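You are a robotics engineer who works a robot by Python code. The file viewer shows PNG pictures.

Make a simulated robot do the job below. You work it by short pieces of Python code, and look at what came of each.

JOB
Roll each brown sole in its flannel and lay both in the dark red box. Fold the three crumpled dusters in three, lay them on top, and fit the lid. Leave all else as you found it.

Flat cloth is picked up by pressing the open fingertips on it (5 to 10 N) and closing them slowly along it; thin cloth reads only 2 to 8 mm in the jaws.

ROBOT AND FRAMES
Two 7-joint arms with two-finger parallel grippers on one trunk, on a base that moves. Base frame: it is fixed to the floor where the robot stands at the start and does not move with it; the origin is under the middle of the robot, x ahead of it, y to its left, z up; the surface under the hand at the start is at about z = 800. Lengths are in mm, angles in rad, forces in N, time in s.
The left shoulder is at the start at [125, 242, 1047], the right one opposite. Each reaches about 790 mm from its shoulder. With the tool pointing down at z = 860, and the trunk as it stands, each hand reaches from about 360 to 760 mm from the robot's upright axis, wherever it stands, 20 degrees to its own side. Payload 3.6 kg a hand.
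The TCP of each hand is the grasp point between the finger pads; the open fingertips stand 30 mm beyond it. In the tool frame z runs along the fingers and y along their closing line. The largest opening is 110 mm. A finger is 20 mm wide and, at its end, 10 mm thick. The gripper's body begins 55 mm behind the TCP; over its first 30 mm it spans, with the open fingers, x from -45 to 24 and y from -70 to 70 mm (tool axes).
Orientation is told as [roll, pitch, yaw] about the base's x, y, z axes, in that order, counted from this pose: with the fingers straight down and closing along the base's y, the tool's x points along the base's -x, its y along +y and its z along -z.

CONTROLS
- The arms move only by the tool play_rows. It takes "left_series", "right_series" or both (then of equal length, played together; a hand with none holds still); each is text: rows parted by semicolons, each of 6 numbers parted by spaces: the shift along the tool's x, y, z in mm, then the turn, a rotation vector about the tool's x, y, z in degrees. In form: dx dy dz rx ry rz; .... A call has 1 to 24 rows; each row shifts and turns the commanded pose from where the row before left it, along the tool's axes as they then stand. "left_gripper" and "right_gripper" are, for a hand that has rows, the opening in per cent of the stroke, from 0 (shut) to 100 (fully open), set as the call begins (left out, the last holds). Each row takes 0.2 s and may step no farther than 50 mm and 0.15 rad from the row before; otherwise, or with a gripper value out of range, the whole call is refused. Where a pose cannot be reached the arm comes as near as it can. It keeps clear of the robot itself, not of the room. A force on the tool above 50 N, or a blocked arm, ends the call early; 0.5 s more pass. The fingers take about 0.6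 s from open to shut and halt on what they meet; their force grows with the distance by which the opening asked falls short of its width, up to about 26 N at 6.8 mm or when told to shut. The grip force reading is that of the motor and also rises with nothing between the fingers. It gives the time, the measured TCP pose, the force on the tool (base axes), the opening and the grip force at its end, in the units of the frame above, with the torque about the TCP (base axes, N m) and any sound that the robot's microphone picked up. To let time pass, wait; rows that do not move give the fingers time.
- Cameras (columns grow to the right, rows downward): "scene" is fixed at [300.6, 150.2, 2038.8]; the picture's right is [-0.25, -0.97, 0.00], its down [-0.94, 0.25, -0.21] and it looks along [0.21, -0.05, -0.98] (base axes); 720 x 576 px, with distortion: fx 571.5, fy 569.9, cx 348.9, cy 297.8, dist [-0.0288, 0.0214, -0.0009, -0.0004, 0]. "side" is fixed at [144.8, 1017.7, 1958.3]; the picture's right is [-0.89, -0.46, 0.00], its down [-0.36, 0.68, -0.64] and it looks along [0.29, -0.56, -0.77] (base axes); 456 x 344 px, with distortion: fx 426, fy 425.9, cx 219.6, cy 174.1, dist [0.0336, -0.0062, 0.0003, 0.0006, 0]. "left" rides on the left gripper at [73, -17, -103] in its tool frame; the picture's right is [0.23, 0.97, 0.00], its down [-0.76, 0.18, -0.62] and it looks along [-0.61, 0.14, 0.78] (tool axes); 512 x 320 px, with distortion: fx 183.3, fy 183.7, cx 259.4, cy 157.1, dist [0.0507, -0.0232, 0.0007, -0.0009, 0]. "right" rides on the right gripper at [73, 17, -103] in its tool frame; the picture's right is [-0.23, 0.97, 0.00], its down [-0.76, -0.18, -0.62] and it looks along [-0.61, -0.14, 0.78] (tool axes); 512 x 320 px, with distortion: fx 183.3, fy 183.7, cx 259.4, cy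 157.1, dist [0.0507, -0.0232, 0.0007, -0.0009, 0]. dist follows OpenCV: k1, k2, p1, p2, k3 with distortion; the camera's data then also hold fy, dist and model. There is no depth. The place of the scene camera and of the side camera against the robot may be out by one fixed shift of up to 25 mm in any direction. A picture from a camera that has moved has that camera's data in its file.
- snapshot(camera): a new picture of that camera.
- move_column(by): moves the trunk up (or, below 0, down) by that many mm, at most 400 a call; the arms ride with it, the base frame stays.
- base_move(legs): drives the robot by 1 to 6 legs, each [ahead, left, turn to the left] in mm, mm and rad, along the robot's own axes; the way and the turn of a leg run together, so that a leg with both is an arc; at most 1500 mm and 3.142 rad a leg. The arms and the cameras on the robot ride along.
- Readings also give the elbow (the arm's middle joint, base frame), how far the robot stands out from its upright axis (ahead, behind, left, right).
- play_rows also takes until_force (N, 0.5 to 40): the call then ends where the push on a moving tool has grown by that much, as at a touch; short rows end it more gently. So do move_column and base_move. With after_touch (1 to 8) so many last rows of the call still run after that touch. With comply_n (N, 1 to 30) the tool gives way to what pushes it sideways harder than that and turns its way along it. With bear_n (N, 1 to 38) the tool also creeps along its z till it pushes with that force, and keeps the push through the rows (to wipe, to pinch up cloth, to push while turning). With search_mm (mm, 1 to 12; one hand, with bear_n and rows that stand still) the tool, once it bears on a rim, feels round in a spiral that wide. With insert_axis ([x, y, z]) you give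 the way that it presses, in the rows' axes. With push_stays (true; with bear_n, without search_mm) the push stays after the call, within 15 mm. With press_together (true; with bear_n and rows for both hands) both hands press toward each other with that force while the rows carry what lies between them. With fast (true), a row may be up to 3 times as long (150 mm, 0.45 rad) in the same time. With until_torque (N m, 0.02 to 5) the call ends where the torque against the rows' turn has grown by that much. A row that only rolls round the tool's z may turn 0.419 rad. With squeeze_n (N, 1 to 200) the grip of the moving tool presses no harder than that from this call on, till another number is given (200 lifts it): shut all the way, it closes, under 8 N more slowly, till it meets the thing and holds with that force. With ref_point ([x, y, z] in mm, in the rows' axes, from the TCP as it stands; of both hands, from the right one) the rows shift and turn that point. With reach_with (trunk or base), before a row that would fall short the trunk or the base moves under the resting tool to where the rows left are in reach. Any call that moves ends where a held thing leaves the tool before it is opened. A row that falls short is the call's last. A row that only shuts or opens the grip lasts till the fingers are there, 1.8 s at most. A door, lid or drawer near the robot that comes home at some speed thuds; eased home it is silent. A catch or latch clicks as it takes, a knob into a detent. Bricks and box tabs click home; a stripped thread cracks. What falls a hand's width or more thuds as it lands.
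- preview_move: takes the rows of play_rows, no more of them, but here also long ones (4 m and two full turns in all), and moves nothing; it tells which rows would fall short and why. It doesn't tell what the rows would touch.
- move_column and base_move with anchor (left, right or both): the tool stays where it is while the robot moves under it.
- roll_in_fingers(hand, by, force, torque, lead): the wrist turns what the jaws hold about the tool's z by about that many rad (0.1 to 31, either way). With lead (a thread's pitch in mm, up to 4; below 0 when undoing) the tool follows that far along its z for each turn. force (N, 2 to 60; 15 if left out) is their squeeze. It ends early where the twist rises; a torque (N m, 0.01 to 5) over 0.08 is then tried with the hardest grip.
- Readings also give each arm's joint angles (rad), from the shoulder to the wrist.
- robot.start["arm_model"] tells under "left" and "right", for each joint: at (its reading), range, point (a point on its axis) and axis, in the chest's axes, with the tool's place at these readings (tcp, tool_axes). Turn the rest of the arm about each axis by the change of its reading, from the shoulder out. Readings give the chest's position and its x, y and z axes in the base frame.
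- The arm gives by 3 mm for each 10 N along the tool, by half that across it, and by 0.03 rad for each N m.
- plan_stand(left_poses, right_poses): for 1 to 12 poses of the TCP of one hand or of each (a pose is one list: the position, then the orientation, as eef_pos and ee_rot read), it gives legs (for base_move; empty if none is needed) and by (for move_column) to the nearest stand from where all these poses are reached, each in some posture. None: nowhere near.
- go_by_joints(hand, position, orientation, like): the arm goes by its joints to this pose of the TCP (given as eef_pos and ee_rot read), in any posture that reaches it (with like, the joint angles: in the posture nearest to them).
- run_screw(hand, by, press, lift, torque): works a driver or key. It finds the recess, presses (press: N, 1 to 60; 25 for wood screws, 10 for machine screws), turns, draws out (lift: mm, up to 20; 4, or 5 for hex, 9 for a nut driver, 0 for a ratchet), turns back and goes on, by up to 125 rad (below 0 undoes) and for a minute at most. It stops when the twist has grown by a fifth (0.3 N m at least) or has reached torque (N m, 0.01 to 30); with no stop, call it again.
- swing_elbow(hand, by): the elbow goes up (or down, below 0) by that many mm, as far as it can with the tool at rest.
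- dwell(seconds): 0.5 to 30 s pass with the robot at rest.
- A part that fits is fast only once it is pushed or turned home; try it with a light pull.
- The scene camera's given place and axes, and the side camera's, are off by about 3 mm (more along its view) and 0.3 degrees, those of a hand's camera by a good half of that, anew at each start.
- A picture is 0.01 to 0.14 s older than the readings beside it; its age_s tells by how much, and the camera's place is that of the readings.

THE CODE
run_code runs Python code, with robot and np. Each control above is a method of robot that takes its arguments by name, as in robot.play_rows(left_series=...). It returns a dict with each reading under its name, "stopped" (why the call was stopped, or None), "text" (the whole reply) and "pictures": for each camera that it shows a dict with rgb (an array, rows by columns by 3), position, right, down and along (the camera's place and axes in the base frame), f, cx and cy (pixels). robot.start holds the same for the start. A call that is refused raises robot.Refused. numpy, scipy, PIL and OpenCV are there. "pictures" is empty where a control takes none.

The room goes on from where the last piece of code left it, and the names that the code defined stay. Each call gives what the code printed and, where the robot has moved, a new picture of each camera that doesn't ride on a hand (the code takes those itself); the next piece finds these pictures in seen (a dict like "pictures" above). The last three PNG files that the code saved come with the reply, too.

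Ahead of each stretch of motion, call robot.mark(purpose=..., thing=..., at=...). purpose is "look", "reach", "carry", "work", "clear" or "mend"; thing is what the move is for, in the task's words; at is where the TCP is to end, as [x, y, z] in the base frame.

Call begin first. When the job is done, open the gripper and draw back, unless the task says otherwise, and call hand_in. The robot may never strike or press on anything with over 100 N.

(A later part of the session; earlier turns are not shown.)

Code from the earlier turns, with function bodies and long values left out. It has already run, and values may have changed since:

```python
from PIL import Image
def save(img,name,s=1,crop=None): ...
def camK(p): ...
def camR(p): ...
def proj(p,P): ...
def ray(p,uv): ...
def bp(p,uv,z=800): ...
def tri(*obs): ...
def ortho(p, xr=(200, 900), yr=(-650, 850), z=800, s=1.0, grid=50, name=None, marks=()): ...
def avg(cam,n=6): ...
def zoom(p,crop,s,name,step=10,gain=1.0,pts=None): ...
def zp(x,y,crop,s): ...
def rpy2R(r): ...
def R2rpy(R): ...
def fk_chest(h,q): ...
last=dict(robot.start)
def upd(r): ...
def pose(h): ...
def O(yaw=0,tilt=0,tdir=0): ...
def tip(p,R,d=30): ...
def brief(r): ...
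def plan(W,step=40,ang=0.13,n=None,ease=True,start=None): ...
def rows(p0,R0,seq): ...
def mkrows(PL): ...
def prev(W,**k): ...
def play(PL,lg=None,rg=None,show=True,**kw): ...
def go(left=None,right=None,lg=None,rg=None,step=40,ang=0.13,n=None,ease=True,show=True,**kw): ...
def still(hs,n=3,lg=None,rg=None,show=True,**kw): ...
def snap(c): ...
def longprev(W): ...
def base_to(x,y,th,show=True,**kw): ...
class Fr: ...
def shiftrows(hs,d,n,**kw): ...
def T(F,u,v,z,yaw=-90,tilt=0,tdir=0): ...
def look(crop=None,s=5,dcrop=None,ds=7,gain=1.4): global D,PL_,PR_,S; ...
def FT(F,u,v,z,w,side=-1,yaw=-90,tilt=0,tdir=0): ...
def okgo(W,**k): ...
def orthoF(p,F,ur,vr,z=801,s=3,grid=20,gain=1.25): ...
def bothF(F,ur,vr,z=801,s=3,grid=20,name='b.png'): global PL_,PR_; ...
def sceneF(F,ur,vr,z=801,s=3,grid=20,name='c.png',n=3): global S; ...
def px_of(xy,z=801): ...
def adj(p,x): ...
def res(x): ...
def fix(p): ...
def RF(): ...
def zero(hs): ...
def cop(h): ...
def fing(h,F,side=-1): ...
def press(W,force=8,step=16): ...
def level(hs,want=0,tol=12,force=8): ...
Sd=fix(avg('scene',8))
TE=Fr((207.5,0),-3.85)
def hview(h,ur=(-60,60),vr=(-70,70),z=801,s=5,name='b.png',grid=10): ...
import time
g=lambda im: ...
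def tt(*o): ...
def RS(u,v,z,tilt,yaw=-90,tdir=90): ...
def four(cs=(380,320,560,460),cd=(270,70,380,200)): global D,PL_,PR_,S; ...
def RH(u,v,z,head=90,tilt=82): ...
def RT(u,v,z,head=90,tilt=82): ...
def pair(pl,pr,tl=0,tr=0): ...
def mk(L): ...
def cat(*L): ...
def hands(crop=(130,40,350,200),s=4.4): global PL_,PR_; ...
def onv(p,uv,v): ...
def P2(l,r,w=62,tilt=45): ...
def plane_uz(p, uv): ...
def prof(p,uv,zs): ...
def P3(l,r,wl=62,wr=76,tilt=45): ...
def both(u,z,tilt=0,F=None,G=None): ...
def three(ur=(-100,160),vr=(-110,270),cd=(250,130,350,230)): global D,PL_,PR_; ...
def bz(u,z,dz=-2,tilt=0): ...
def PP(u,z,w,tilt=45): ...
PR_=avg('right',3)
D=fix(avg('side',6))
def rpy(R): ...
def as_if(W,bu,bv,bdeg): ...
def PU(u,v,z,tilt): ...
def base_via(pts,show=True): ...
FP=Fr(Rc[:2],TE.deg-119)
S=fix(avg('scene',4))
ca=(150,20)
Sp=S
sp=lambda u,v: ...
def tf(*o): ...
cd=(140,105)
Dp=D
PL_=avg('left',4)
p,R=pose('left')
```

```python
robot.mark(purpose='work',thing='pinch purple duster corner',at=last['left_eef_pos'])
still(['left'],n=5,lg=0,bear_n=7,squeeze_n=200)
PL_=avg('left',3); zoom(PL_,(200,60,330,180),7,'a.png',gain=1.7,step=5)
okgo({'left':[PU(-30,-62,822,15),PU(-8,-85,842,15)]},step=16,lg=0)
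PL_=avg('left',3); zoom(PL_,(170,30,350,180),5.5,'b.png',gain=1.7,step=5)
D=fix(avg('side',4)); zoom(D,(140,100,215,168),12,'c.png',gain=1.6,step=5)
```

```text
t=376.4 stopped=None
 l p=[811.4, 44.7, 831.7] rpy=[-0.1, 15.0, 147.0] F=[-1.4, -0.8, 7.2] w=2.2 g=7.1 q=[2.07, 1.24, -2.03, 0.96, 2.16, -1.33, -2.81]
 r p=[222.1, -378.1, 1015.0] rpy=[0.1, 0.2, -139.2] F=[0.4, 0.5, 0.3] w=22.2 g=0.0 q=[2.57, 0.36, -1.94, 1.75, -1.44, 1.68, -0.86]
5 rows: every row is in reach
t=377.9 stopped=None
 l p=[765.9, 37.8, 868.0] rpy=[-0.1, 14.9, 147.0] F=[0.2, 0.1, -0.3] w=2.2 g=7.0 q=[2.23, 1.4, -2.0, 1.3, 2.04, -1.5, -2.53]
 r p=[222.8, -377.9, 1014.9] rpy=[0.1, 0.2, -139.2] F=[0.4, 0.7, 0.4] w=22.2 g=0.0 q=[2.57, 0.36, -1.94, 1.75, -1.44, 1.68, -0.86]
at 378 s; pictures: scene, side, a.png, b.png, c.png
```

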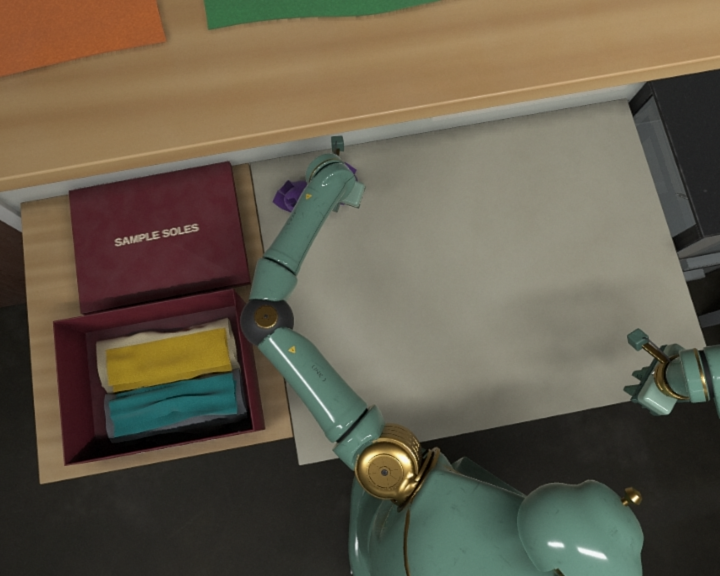

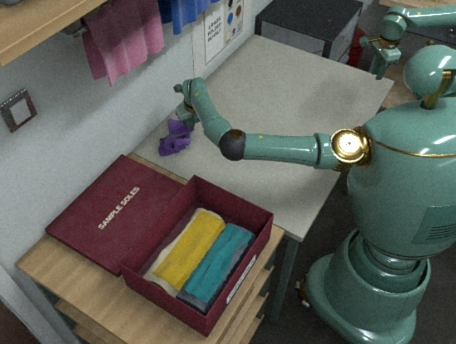

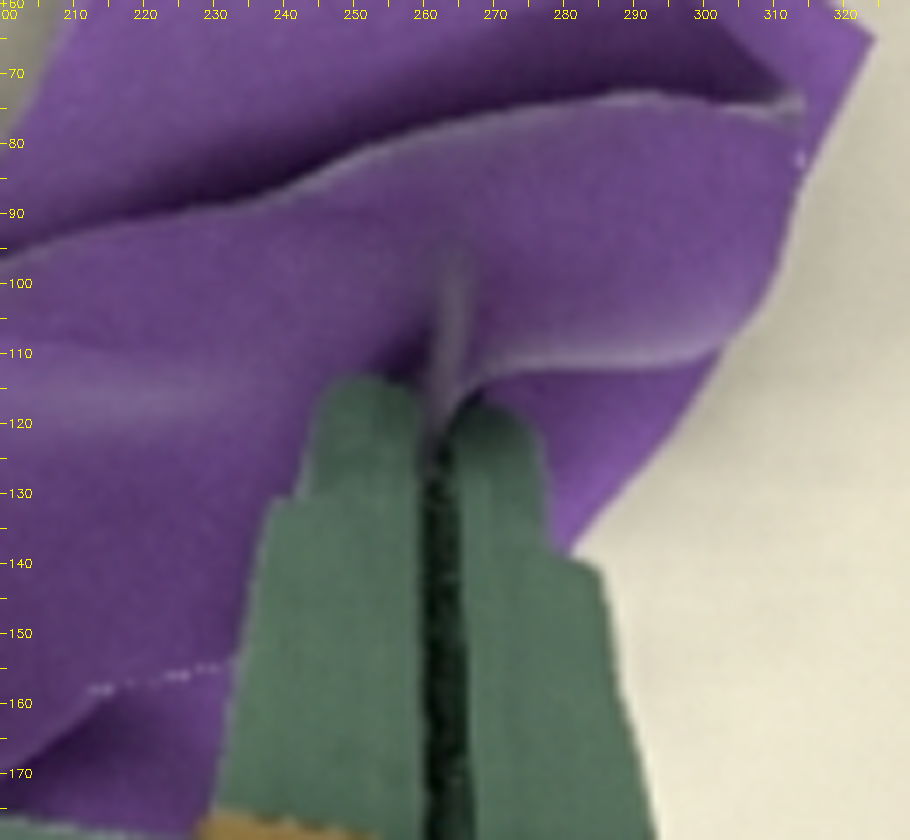

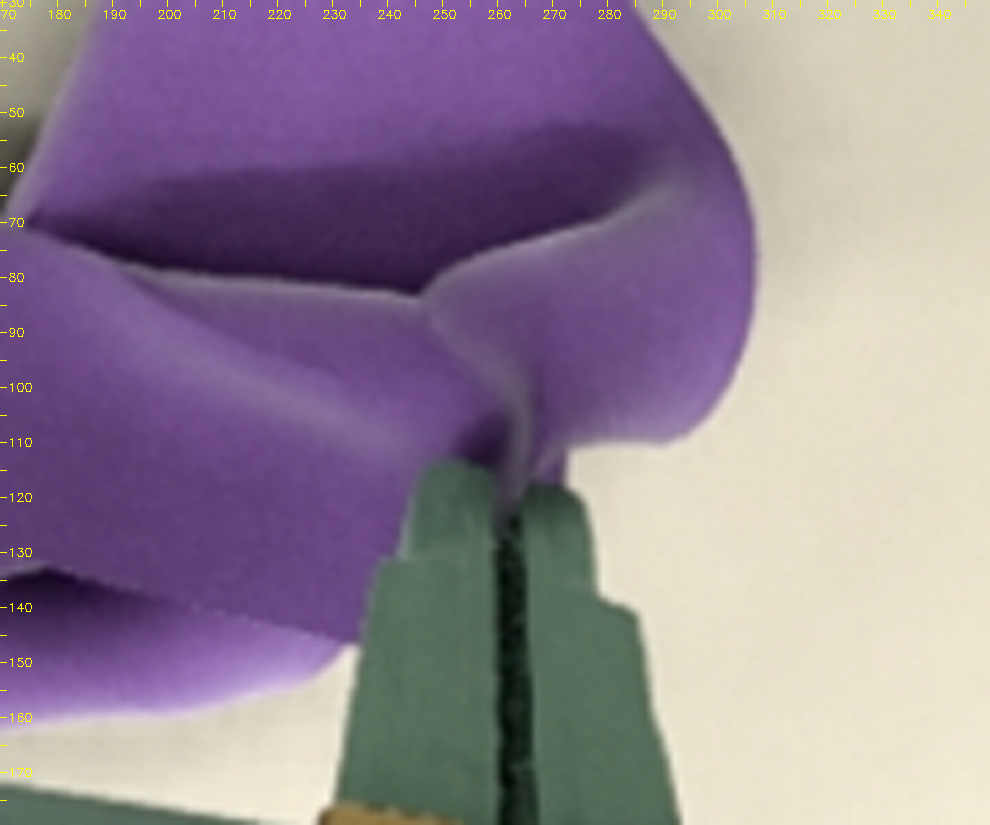

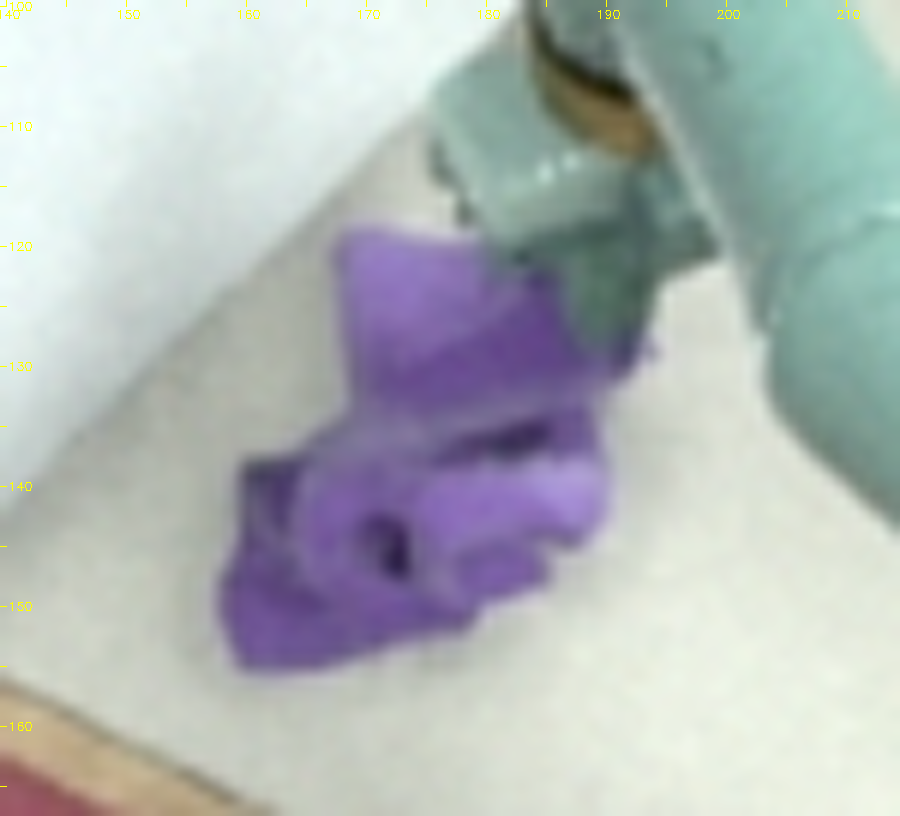

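```python
F=RF()
W={'left':[T(TE,505,10,910,yaw=-195,tilt=13,tdir=-35),T(TE,400,-120,1050,yaw=-140,tilt=12,tdir=-40),T(F,590,130,1120,yaw=-10,tilt=13)]}
robot.mark(purpose='carry',thing='purple duster, lift by its corner to shake it out',at=[float(v) for v in W['left'][-1][0]])
okgo(W,step=35,ang=0.14)
time.sleep(2)
PL_=avg('left',2); zoom(PL_,(170,20,350,180),5.5,'a.png',gain=1.5,step=5)
D=fix(avg('side',2)); zoom(D,(230,20,350,150),7,'c.png',gain=1.5,step=5)
```

```text
22 rows: every row is in reach
t=383.5 stopped=None
 l p=[434.1, -319.1, 1149.3] rpy=[2.3, -12.7, -58.9] F=[0.0, -0.2, -0.4] w=2.2 g=6.6 q=[2.62, 0.38, -1.82, 1.28, 2.74, -2.06, 1.38]
 r p=[222.8, -378.1, 1014.8] rpy=[0.1, 0.2, -139.2] F=[0.4, 0.6, 0.4] w=22.2 g=0.1 q=[2.58, 0.36, -1.94, 1.75, -1.44, 1.68, -0.86]
at 386 s; pictures: scene, side, a.png, c.png
```

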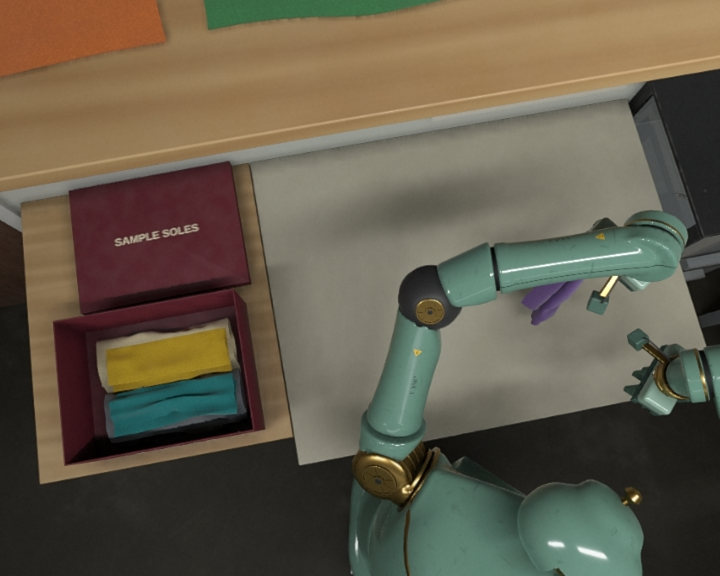

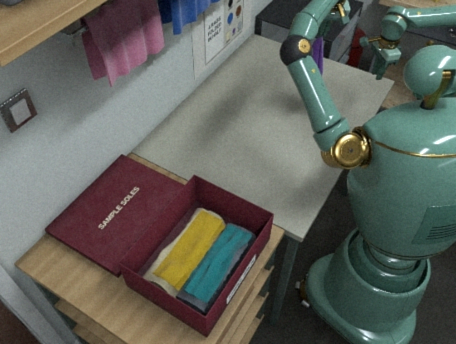

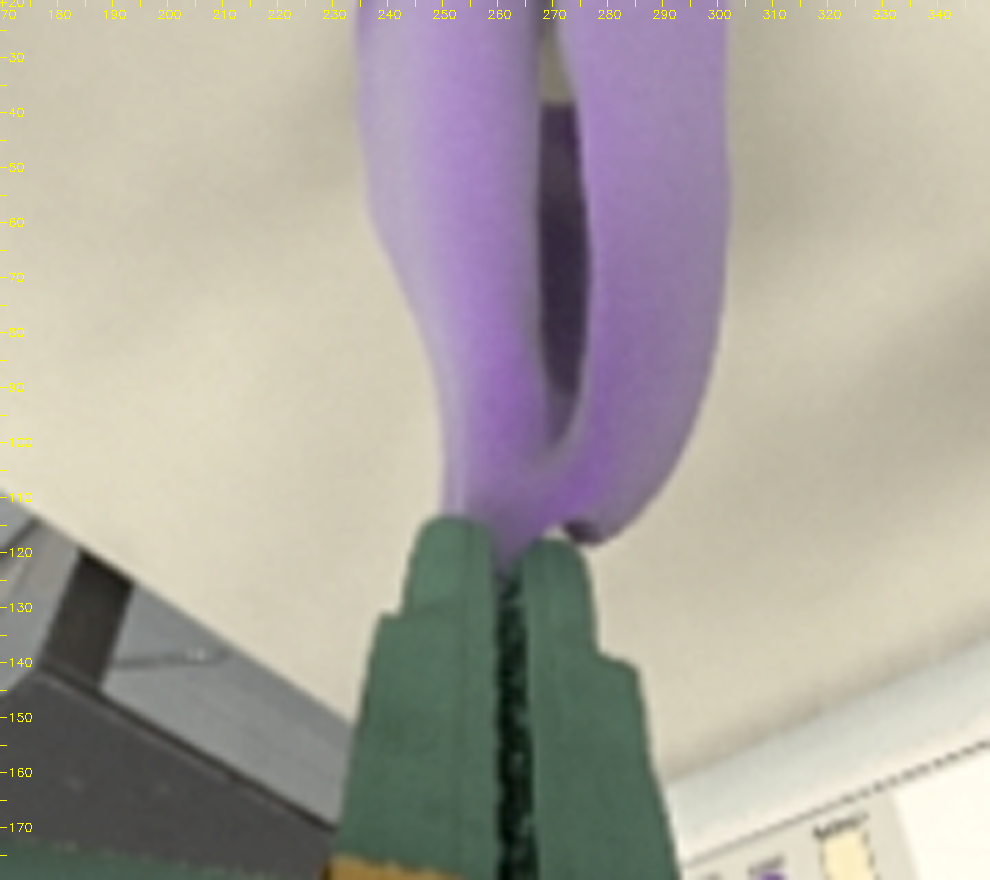

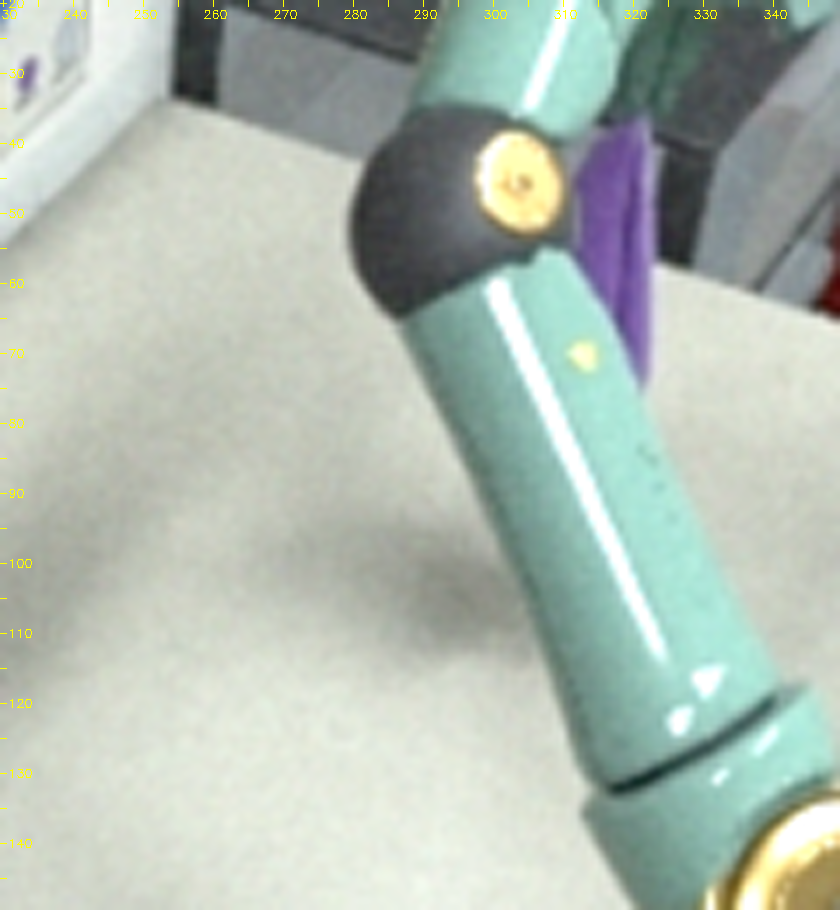

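```python
b=TE(-490,-20,0)
base_to(b[0],b[1],np.radians(TE.deg))
p,R=pose('left'); tl=TE.inv(p+R[:,2]*30); print(tl,TE.inv(pose('right')[0]))
W={'right':[RS(40,-85,985,30),RS(tl[0]-10,tl[1]-175,945,82)]}
robot.mark(purpose='reach',thing='purple duster, second corner',at=[float(v) for v in TE(tl[0],tl[1]-50,920)])
okgo(W,step=32,ang=0.13,rg=40)
time.sleep(3)
four((290,310,490,470),(220,90,340,220))
```

```text
t=389.3 stopped=None
 l p=[299.5, 106.9, 1149.2] rpy=[2.2, -12.8, -13.9] F=[0.1, -0.2, -0.1] w=2.2 g=7.3 q=[2.62, 0.38, -1.82, 1.29, 2.74, -2.06, 1.39]
 r p=[191.0, -83.0, 1014.9] rpy=[0.1, 0.2, -94.6] F=[-0.2, 1.0, 0.2] w=22.2 g=0.1 q=[2.58, 0.36, -1.94, 1.75, -1.44, 1.68, -0.86]
 base [-289.9, 11.6, -0.066]
[  91.3  112.8 1120. ] [ -10.9  -83.9 1014.9]
12 rows: every row is in reach
t=392.2 stopped=None
 l p=[300.2, 106.7, 1149.1] rpy=[2.2, -12.8, -13.9] F=[0.3, -0.3, -0.1] w=2.2 g=7.3 q=[2.62, 0.38, -1.82, 1.29, 2.74, -2.06, 1.39]
 r p=[285.3, -67.8, 945.3] rpy=[0.3, 82.0, -93.5] F=[0.4, 1.5, -0.7] w=40.2 g=0.1 q=[1.52, 0.73, -1.29, 1.61, -0.75, 0.88, -1.58]
at 392 s; pictures: scene, side, a.png, b.png, c.png
```

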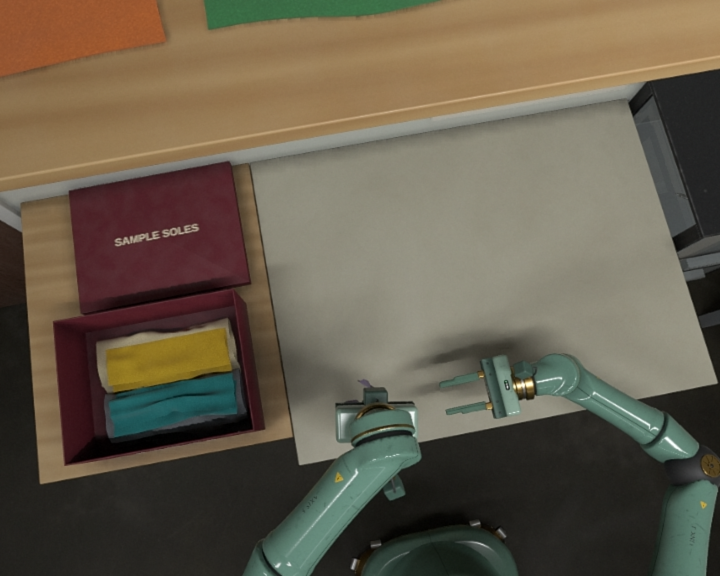

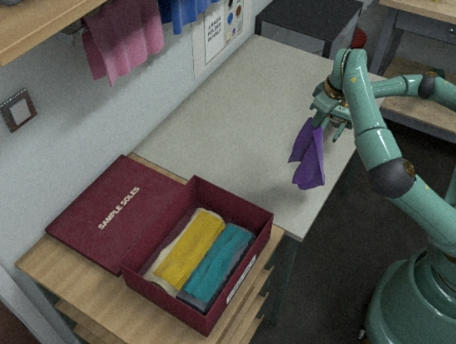

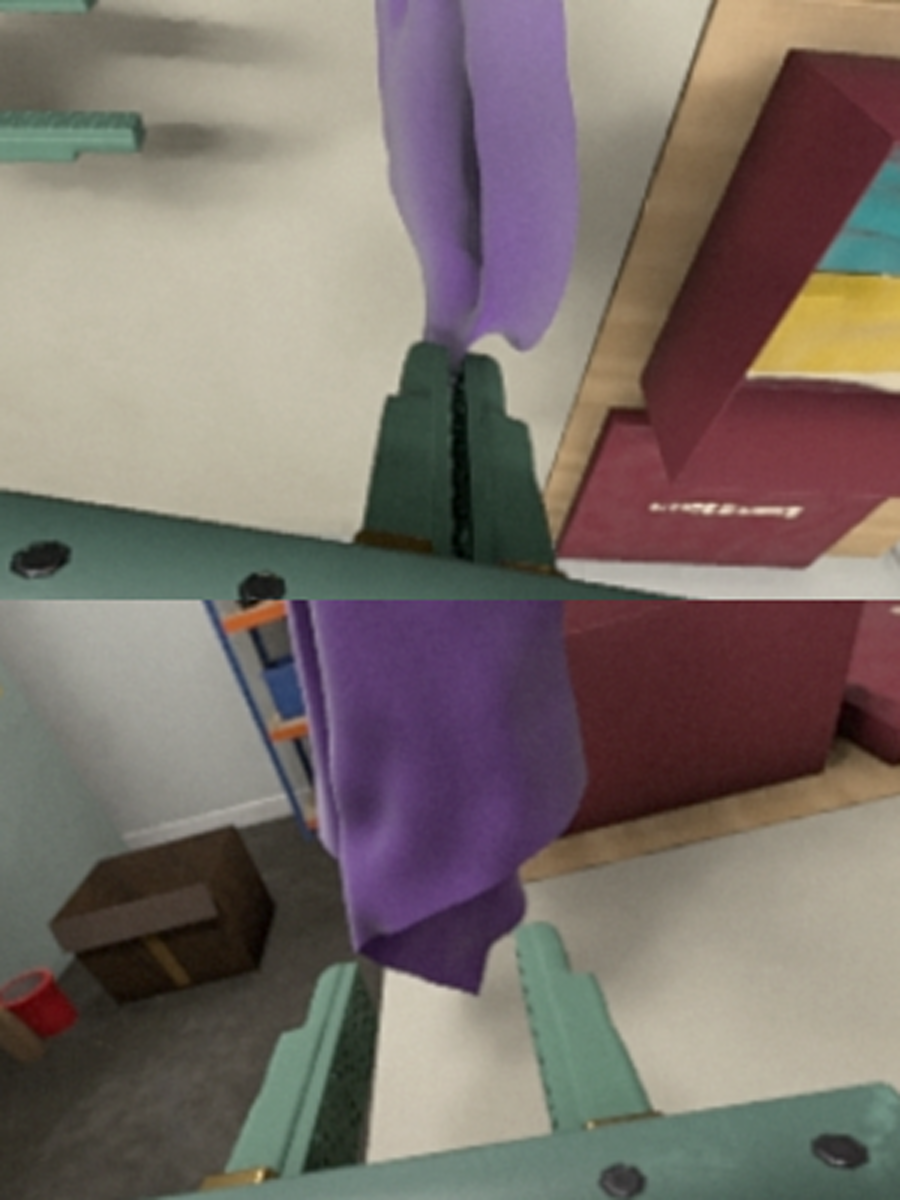

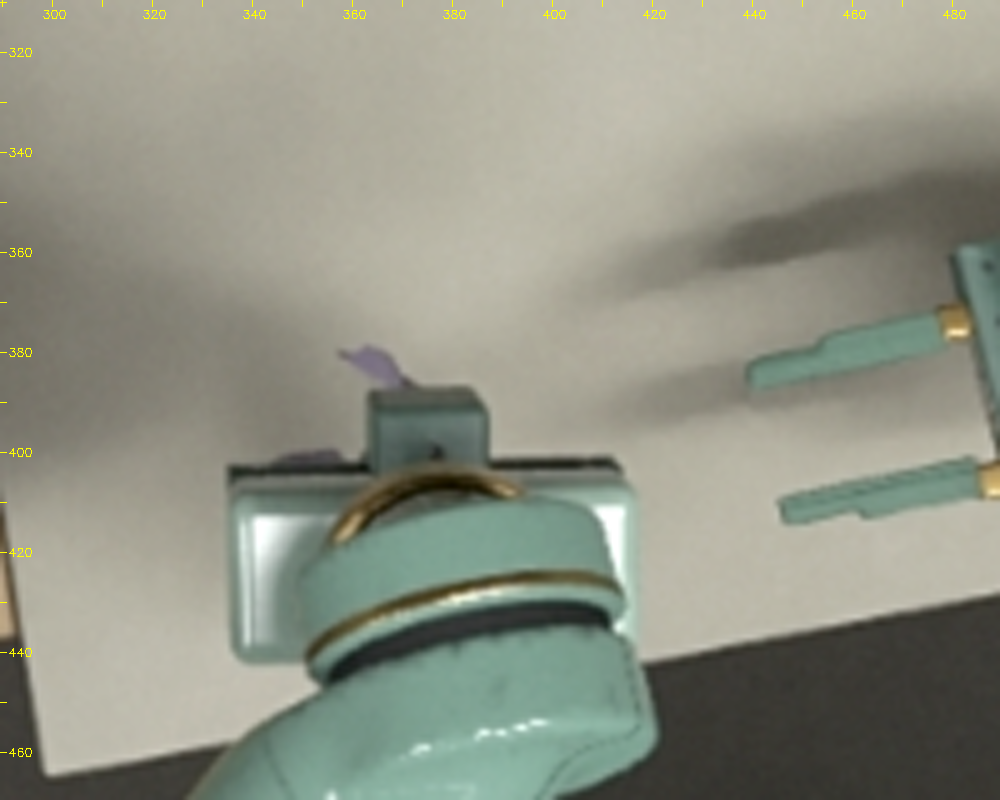

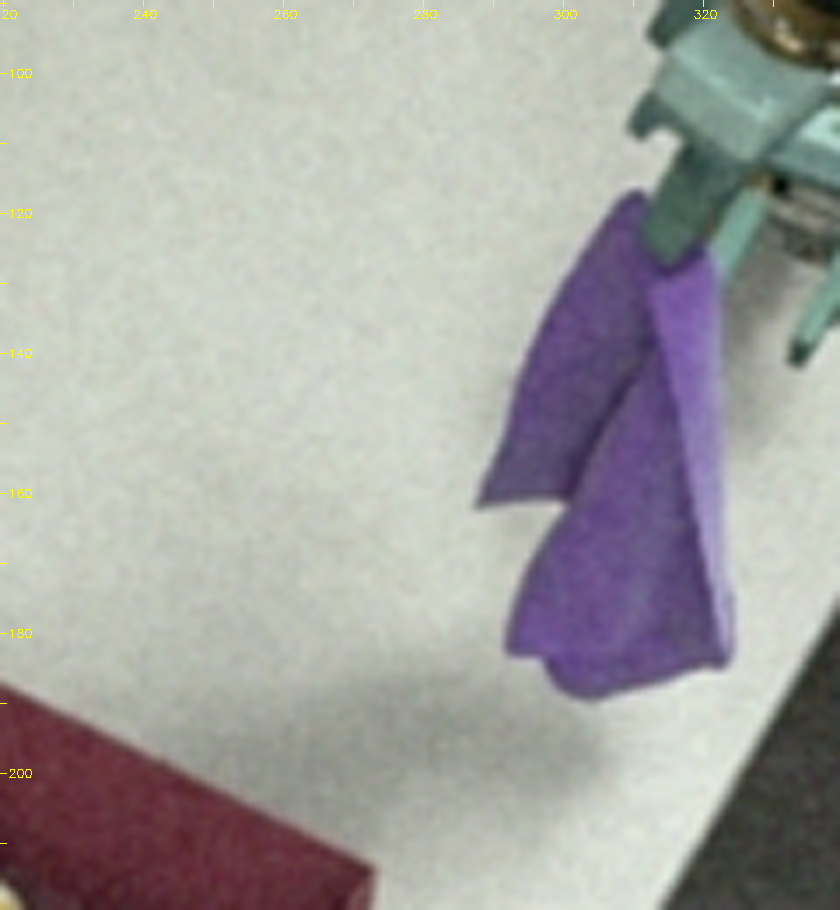

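```python
cs=(290,310); cd=(220,90); cl=(110,0)
print('Db',tt((S,zp(339,352,cs,5)),(D,zp(477,508,cd,7))))
for xy in ((585,195),(570,225),(525,265),(440,310),(357,350)):
    print(xy,[onv(PR_,zp(*xy,cl,3),v) for v in (95,110,130)])
print('G',onv(PR_,zp(477,395,cl,3),130),tt((PR_,zp(477,395,cl,3)),(D,zp(590,700,cd,7))))
print('Db R',tt((PR_,zp(586,190,cl,3)),(D,zp(477,508,cd,7))),tt((PR_,zp(586,190,cl,3)),(S,zp(372,350,cs,5))))
print('Da',tt((S,zp(278,457,cs,5)),(D,zp(507,655,cd,7))))
PR_=avg('right',3); zoom(PR_,(190,0,320,145),6.5,'a.png',gain=1.6,step=5)
S=fix(avg('scene',4)); zoom(S,(335,370,395,410),16,'b.png',gain=1.3,step=5)
```

```text
Db (array([143. , 117.3, 929.5]), [3.0, 3.0])
(585, 195) [array([142.5,  95. , 929. ]), array([145.1, 110. , 922.8]), array([148.7, 130. , 914.5])]
(570, 225) [array([135.4,  95. , 917.9]), array([137.6, 110. , 911. ]), array([140.6, 130. , 901.8])]
(525, 265) [array([113.6,  95. , 904.5]), array([114.5, 110. , 896.8]), array([115.8, 130. , 886.5])]
(440, 310) [array([ 69.4,  95. , 891.6]), array([ 67.6, 110. , 883.1]), array([ 65.3, 130. , 871.9])]
(357, 350) [array([ 21.5,  95. , 879.5]), array([ 16.8, 110. , 870.3]), array([ 10.7, 130. , 858.1])]
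G [ 74.4 130.  806.8] (array([ 73.1, 108.7, 823.2]), [3.1, 3.1])
Db R (array([143.9, 111.1, 923.8]), [2.1, 2.1]) (array([144.6, 105.3, 926.7]), [0.2, 0.2])
Da (array([108.5, 147.2, 876.6]), [5.1, 5.1])
at 392 s; pictures: a.png, b.png
```

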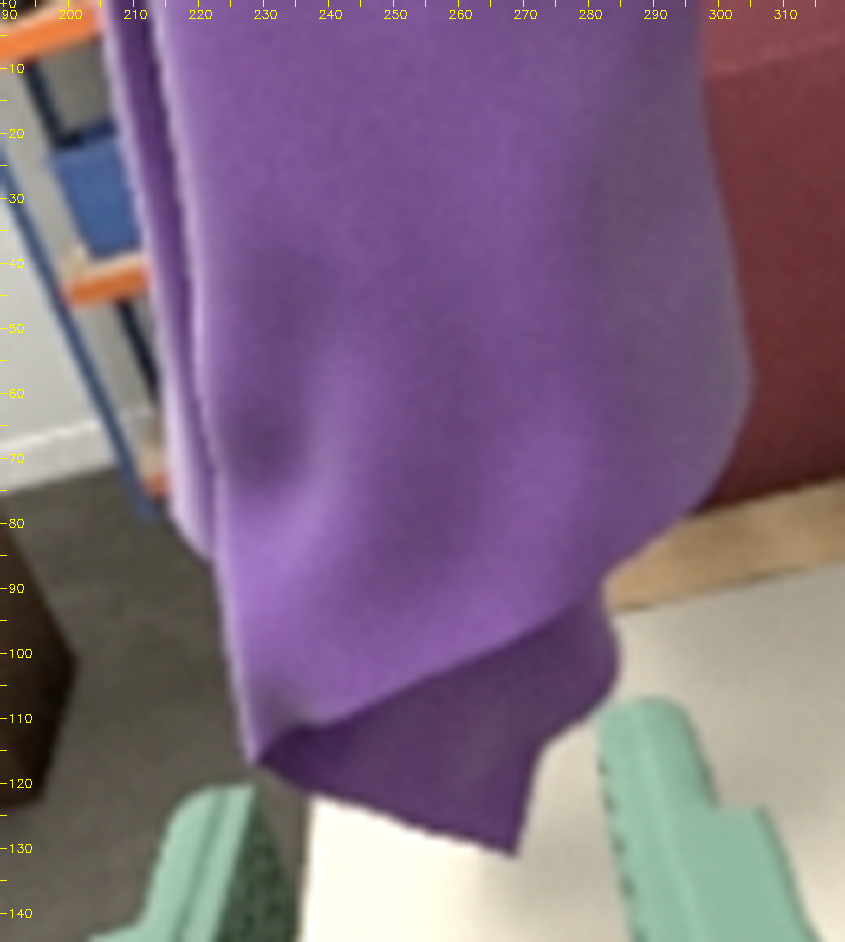

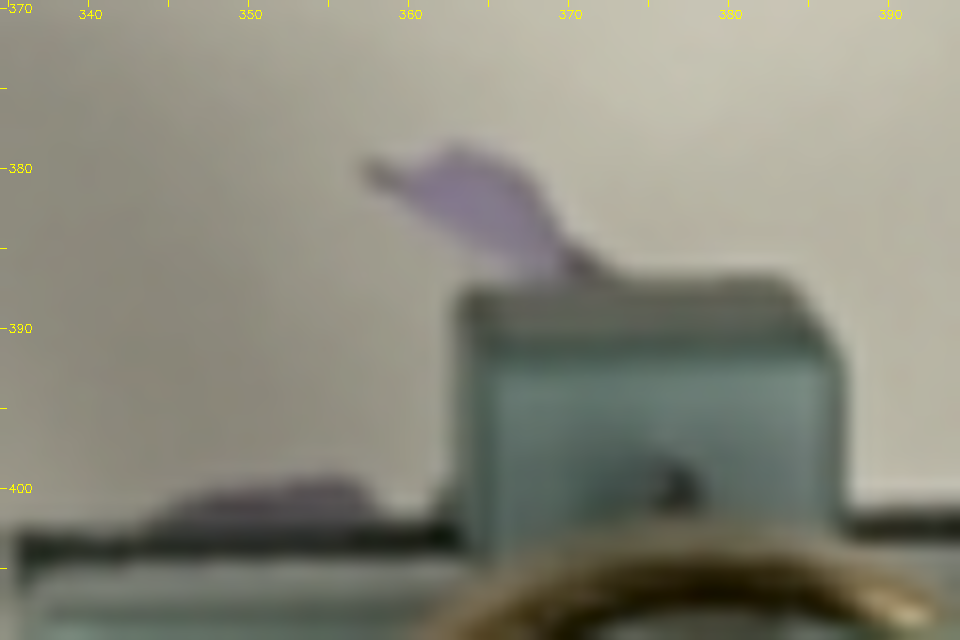

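```python
four()
```

```text
at 392 s; pictures: a.png, b.png, c.png
```

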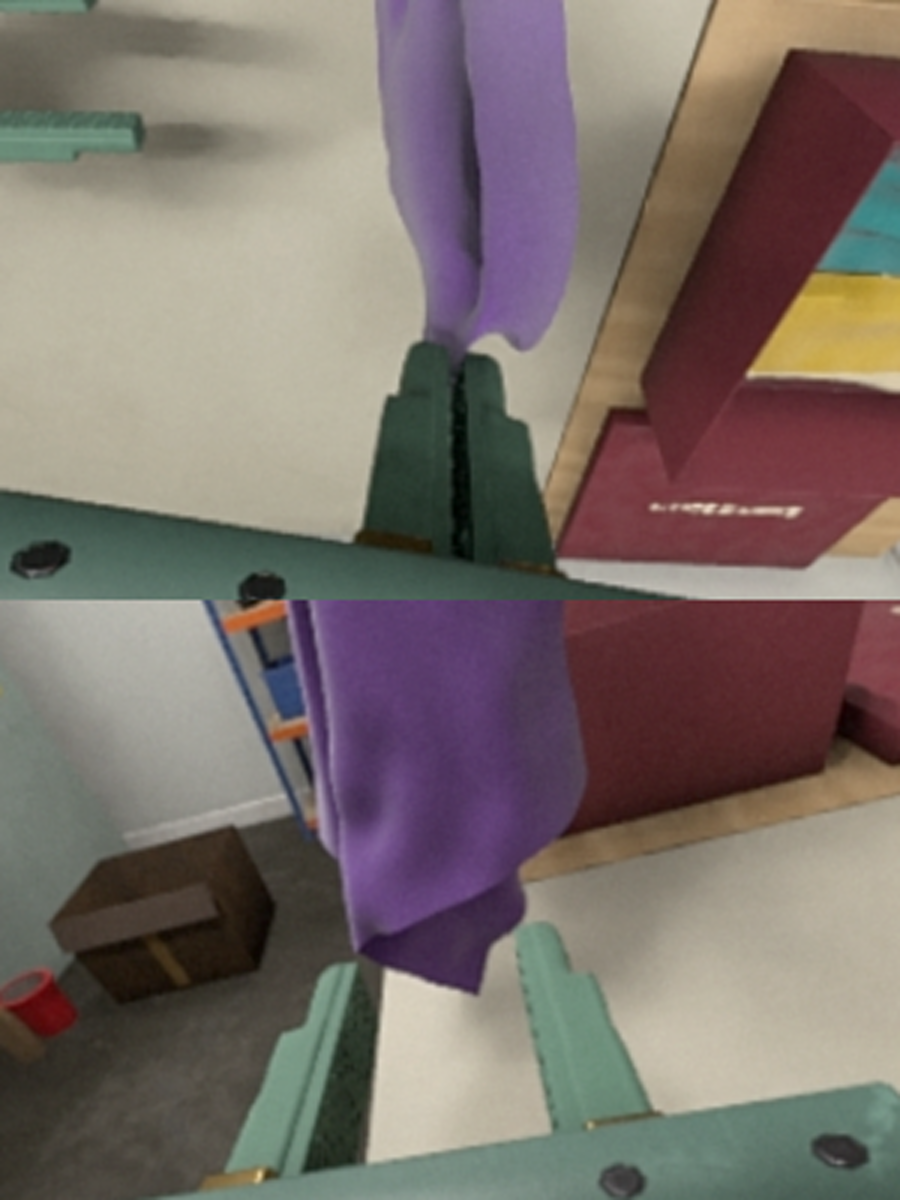

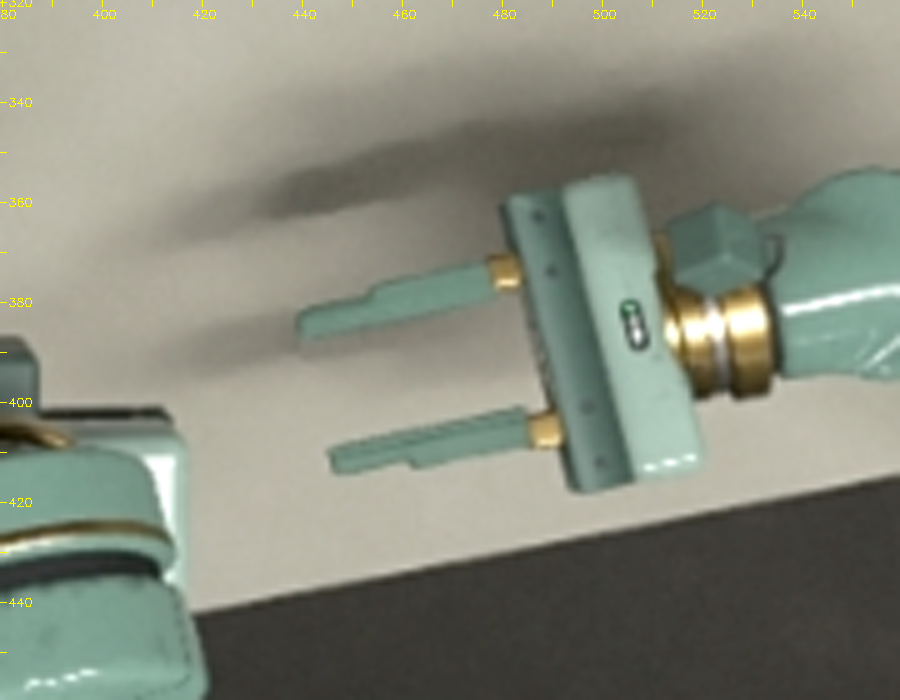

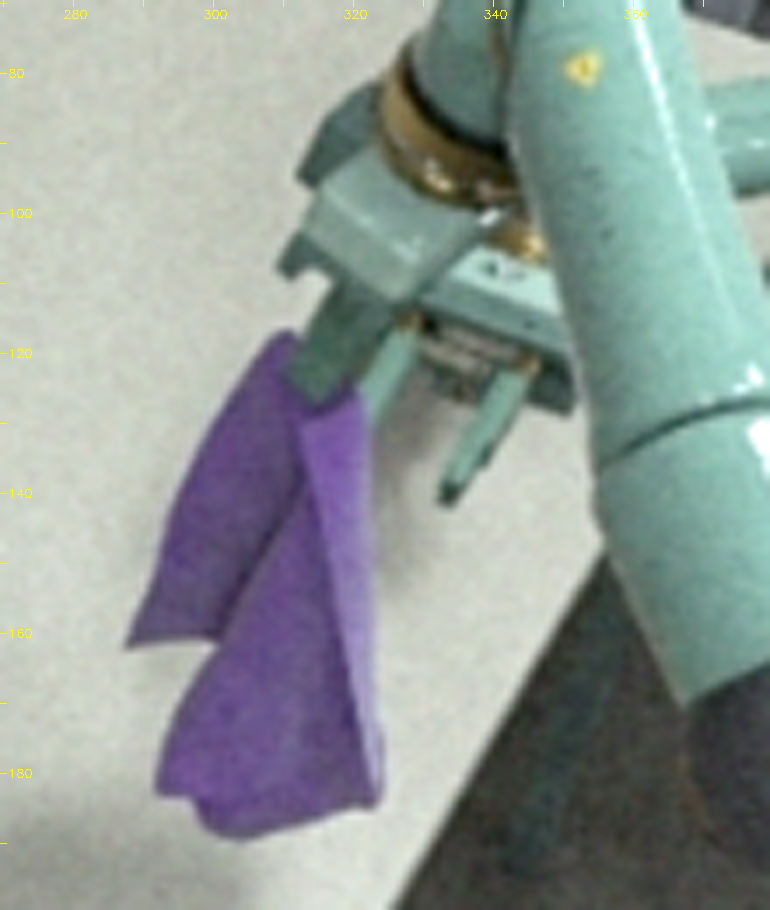

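```python
W={'left':[T(TE,91,113,1120,yaw=-10-a,tilt=13,tdir=-a) for a in (38,76,115)],
   'right':[RH(86,-56,944,95),RH(90,-50,942,99),RH(94,-44,940,103)]}
robot.mark(purpose='reach',thing='purple duster, second corner',at=[float(x) for x in W['right'][-1][0]])
okgo(W,step=25,ang=0.11,rg=32)
time.sleep(3)
four(cs=(340,320,520,460))
```

```text
20 rows: left hand would fall short: row 14, 15, 16, 17, 18, 19 (row 14: joint 5 at its end (1 is at the shoulder); short by 1.0 mm and 0.087 rad; another posture of the arm reaches the last pose; with reach_with the robot looks for a place from which the rows are in reach)
Traceback (most recent call last):
  File "code158", line 4, in <module>
    okgo(W,step=25,ang=0.11,rg=32)
    ~~~~^^^^^^^^^^^^^^^^^^^^^^^^^^
  File "code26", line 7, in okgo
    if 'every row' not in r['text']: raise RuntimeError('not in reach')
                                     ^^^^^^^^^^^^^^^^^^^^^^^^^^^^^^^^^^
RuntimeError: not in reach
at 392 s; pictures: scene, side
```

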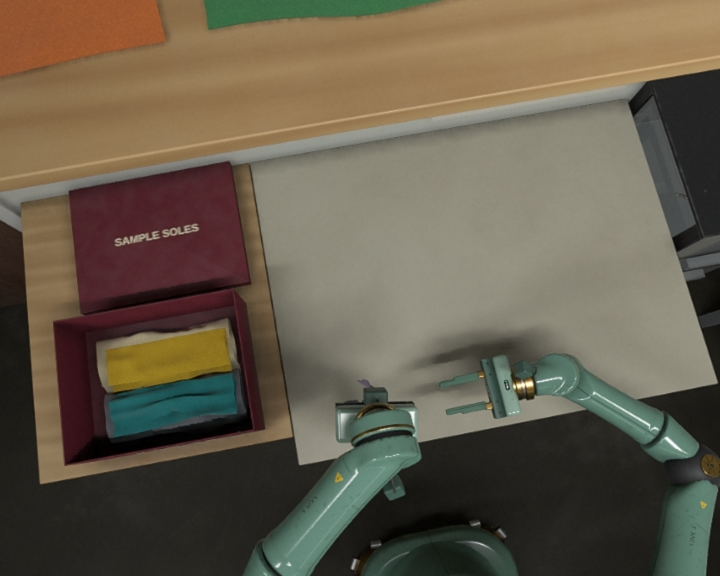

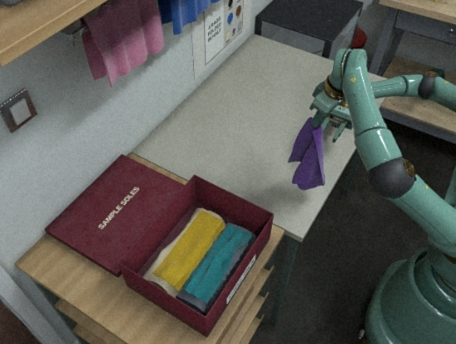

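```python
for tl,td in ((13,-75),(8,-70),(10,-50),(5,-90),(10,0)):
    W={'left':[T(TE,91,113,1120,yaw=-10-a,tilt=13+(tl-13)*a/115,tdir=td*a/115) for a in (38,76,115)],
       'right':[RH(86,-56,944,95),RH(90,-50,942,99),RH(94,-44,940,103)]}
    print(tl,td); prev(W,step=25,ang=0.11)
print(last['left_joints'] if 'left_joints' in last else [k for k in last])
```

```text
13 -75
20 rows: every row is in reach
8 -70
20 rows: left hand would fall short: row 18 (row 18: joint 5 at its end (1 is at the shoulder); short by 1.0 mm and 0.105 rad; another posture of the arm reaches the last pose; with reach_with the robot looks for a place from which the rows are in reach)
10 -50
20 rows: every row is in reach
5 -90
20 rows: left hand would fall short: row 14, 15, 17, 19 (row 14: joint 5 at its end (1 is at the shoulder); short by 2.0 mm and 0.105 rad; another posture of the arm reaches the last pose; with reach_with the robot looks for a place from which the rows are in reach)
10 0
20 rows: every row is in reach
['stopped', 'text', 'time', 'left_eef_pos', 'left_ee_rot', 'left_ft_force', 'left_moment', 'left_width', 'left_grip_force', 'left_joint angles', 'left_elbow', 'right_eef_pos', 'right_ee_rot', 'right_ft_force', 'right_moment', 'right_width', 'right_grip_force', 'right_joint angles', 'right_elbow', 'trunk travel left (down, up)', 'robot x, y, heading', 'stands out', 'chest position', 'chest axes', 'pictures', 'arm_model', "right joints allow a turn about the tool's z of", 'left_mean force', 'right_mean force', 'stopped in row 3 (right hand)', "left joints allow a turn about the tool's z of", 'left hand out of reach, approached as far as the arm can', 'stopped in row 5 (left hand)', 'stopped in row 4 (left hand)', 'stopped in row 5 (right hand)']
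at 392 s; pictures: scene, side
```

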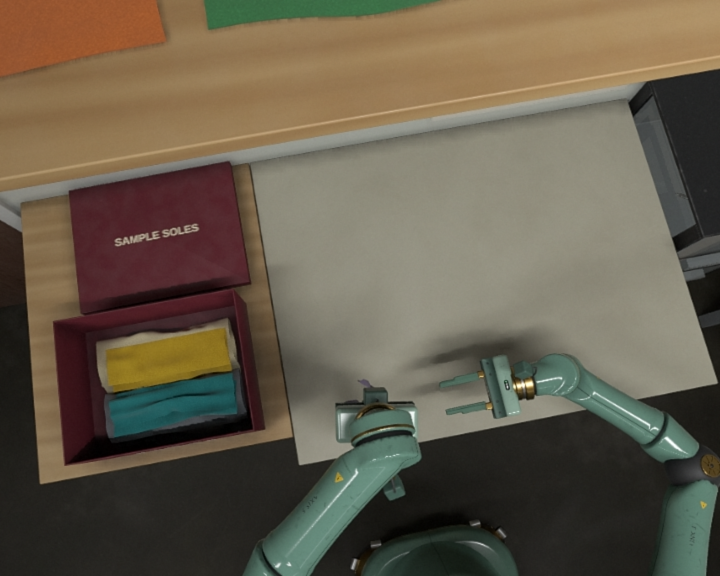

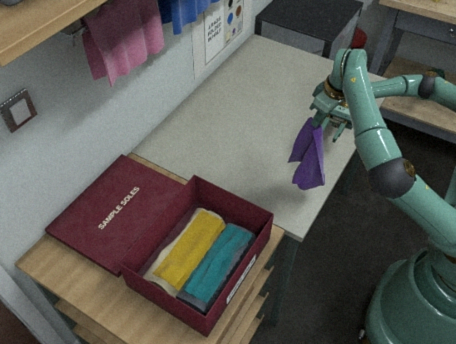

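```python
W={'left':[T(TE,91,113,1120,yaw=-10-a,tilt=13,tdir=-68*a/115) for a in (38,76,115)],
   'right':[RH(86,-56,944,95),RH(90,-50,942,99),RH(94,-44,940,103)]}
robot.mark(purpose='reach',thing='purple duster, second corner',at=[float(x) for x in W['right'][-1][0]])
okgo(W,step=25,ang=0.11,rg=32)
time.sleep(3)
four(cs=(340,320,520,460))
```

```text
20 rows: every row is in reach
t=396.6 stopped=None
 l p=[304.6, 113.3, 1149.1] rpy=[10.9, -7.3, -129.5] F=[0.3, -0.6, -0.5] w=2.2 g=6.8 q=[2.28, 0.42, -1.26, 1.17, 2.83, -2.49, -0.3]
 r p=[298.3, -50.1, 939.8] rpy=[-0.3, 81.9, -81.4] F=[0.3, 0.8, -0.8] w=32.2 g=0.0 q=[1.56, 0.54, -1.31, 1.3, -0.8, 1.27, -1.82]
at 398 s; pictures: scene, side, a.png, b.png, c.png
```

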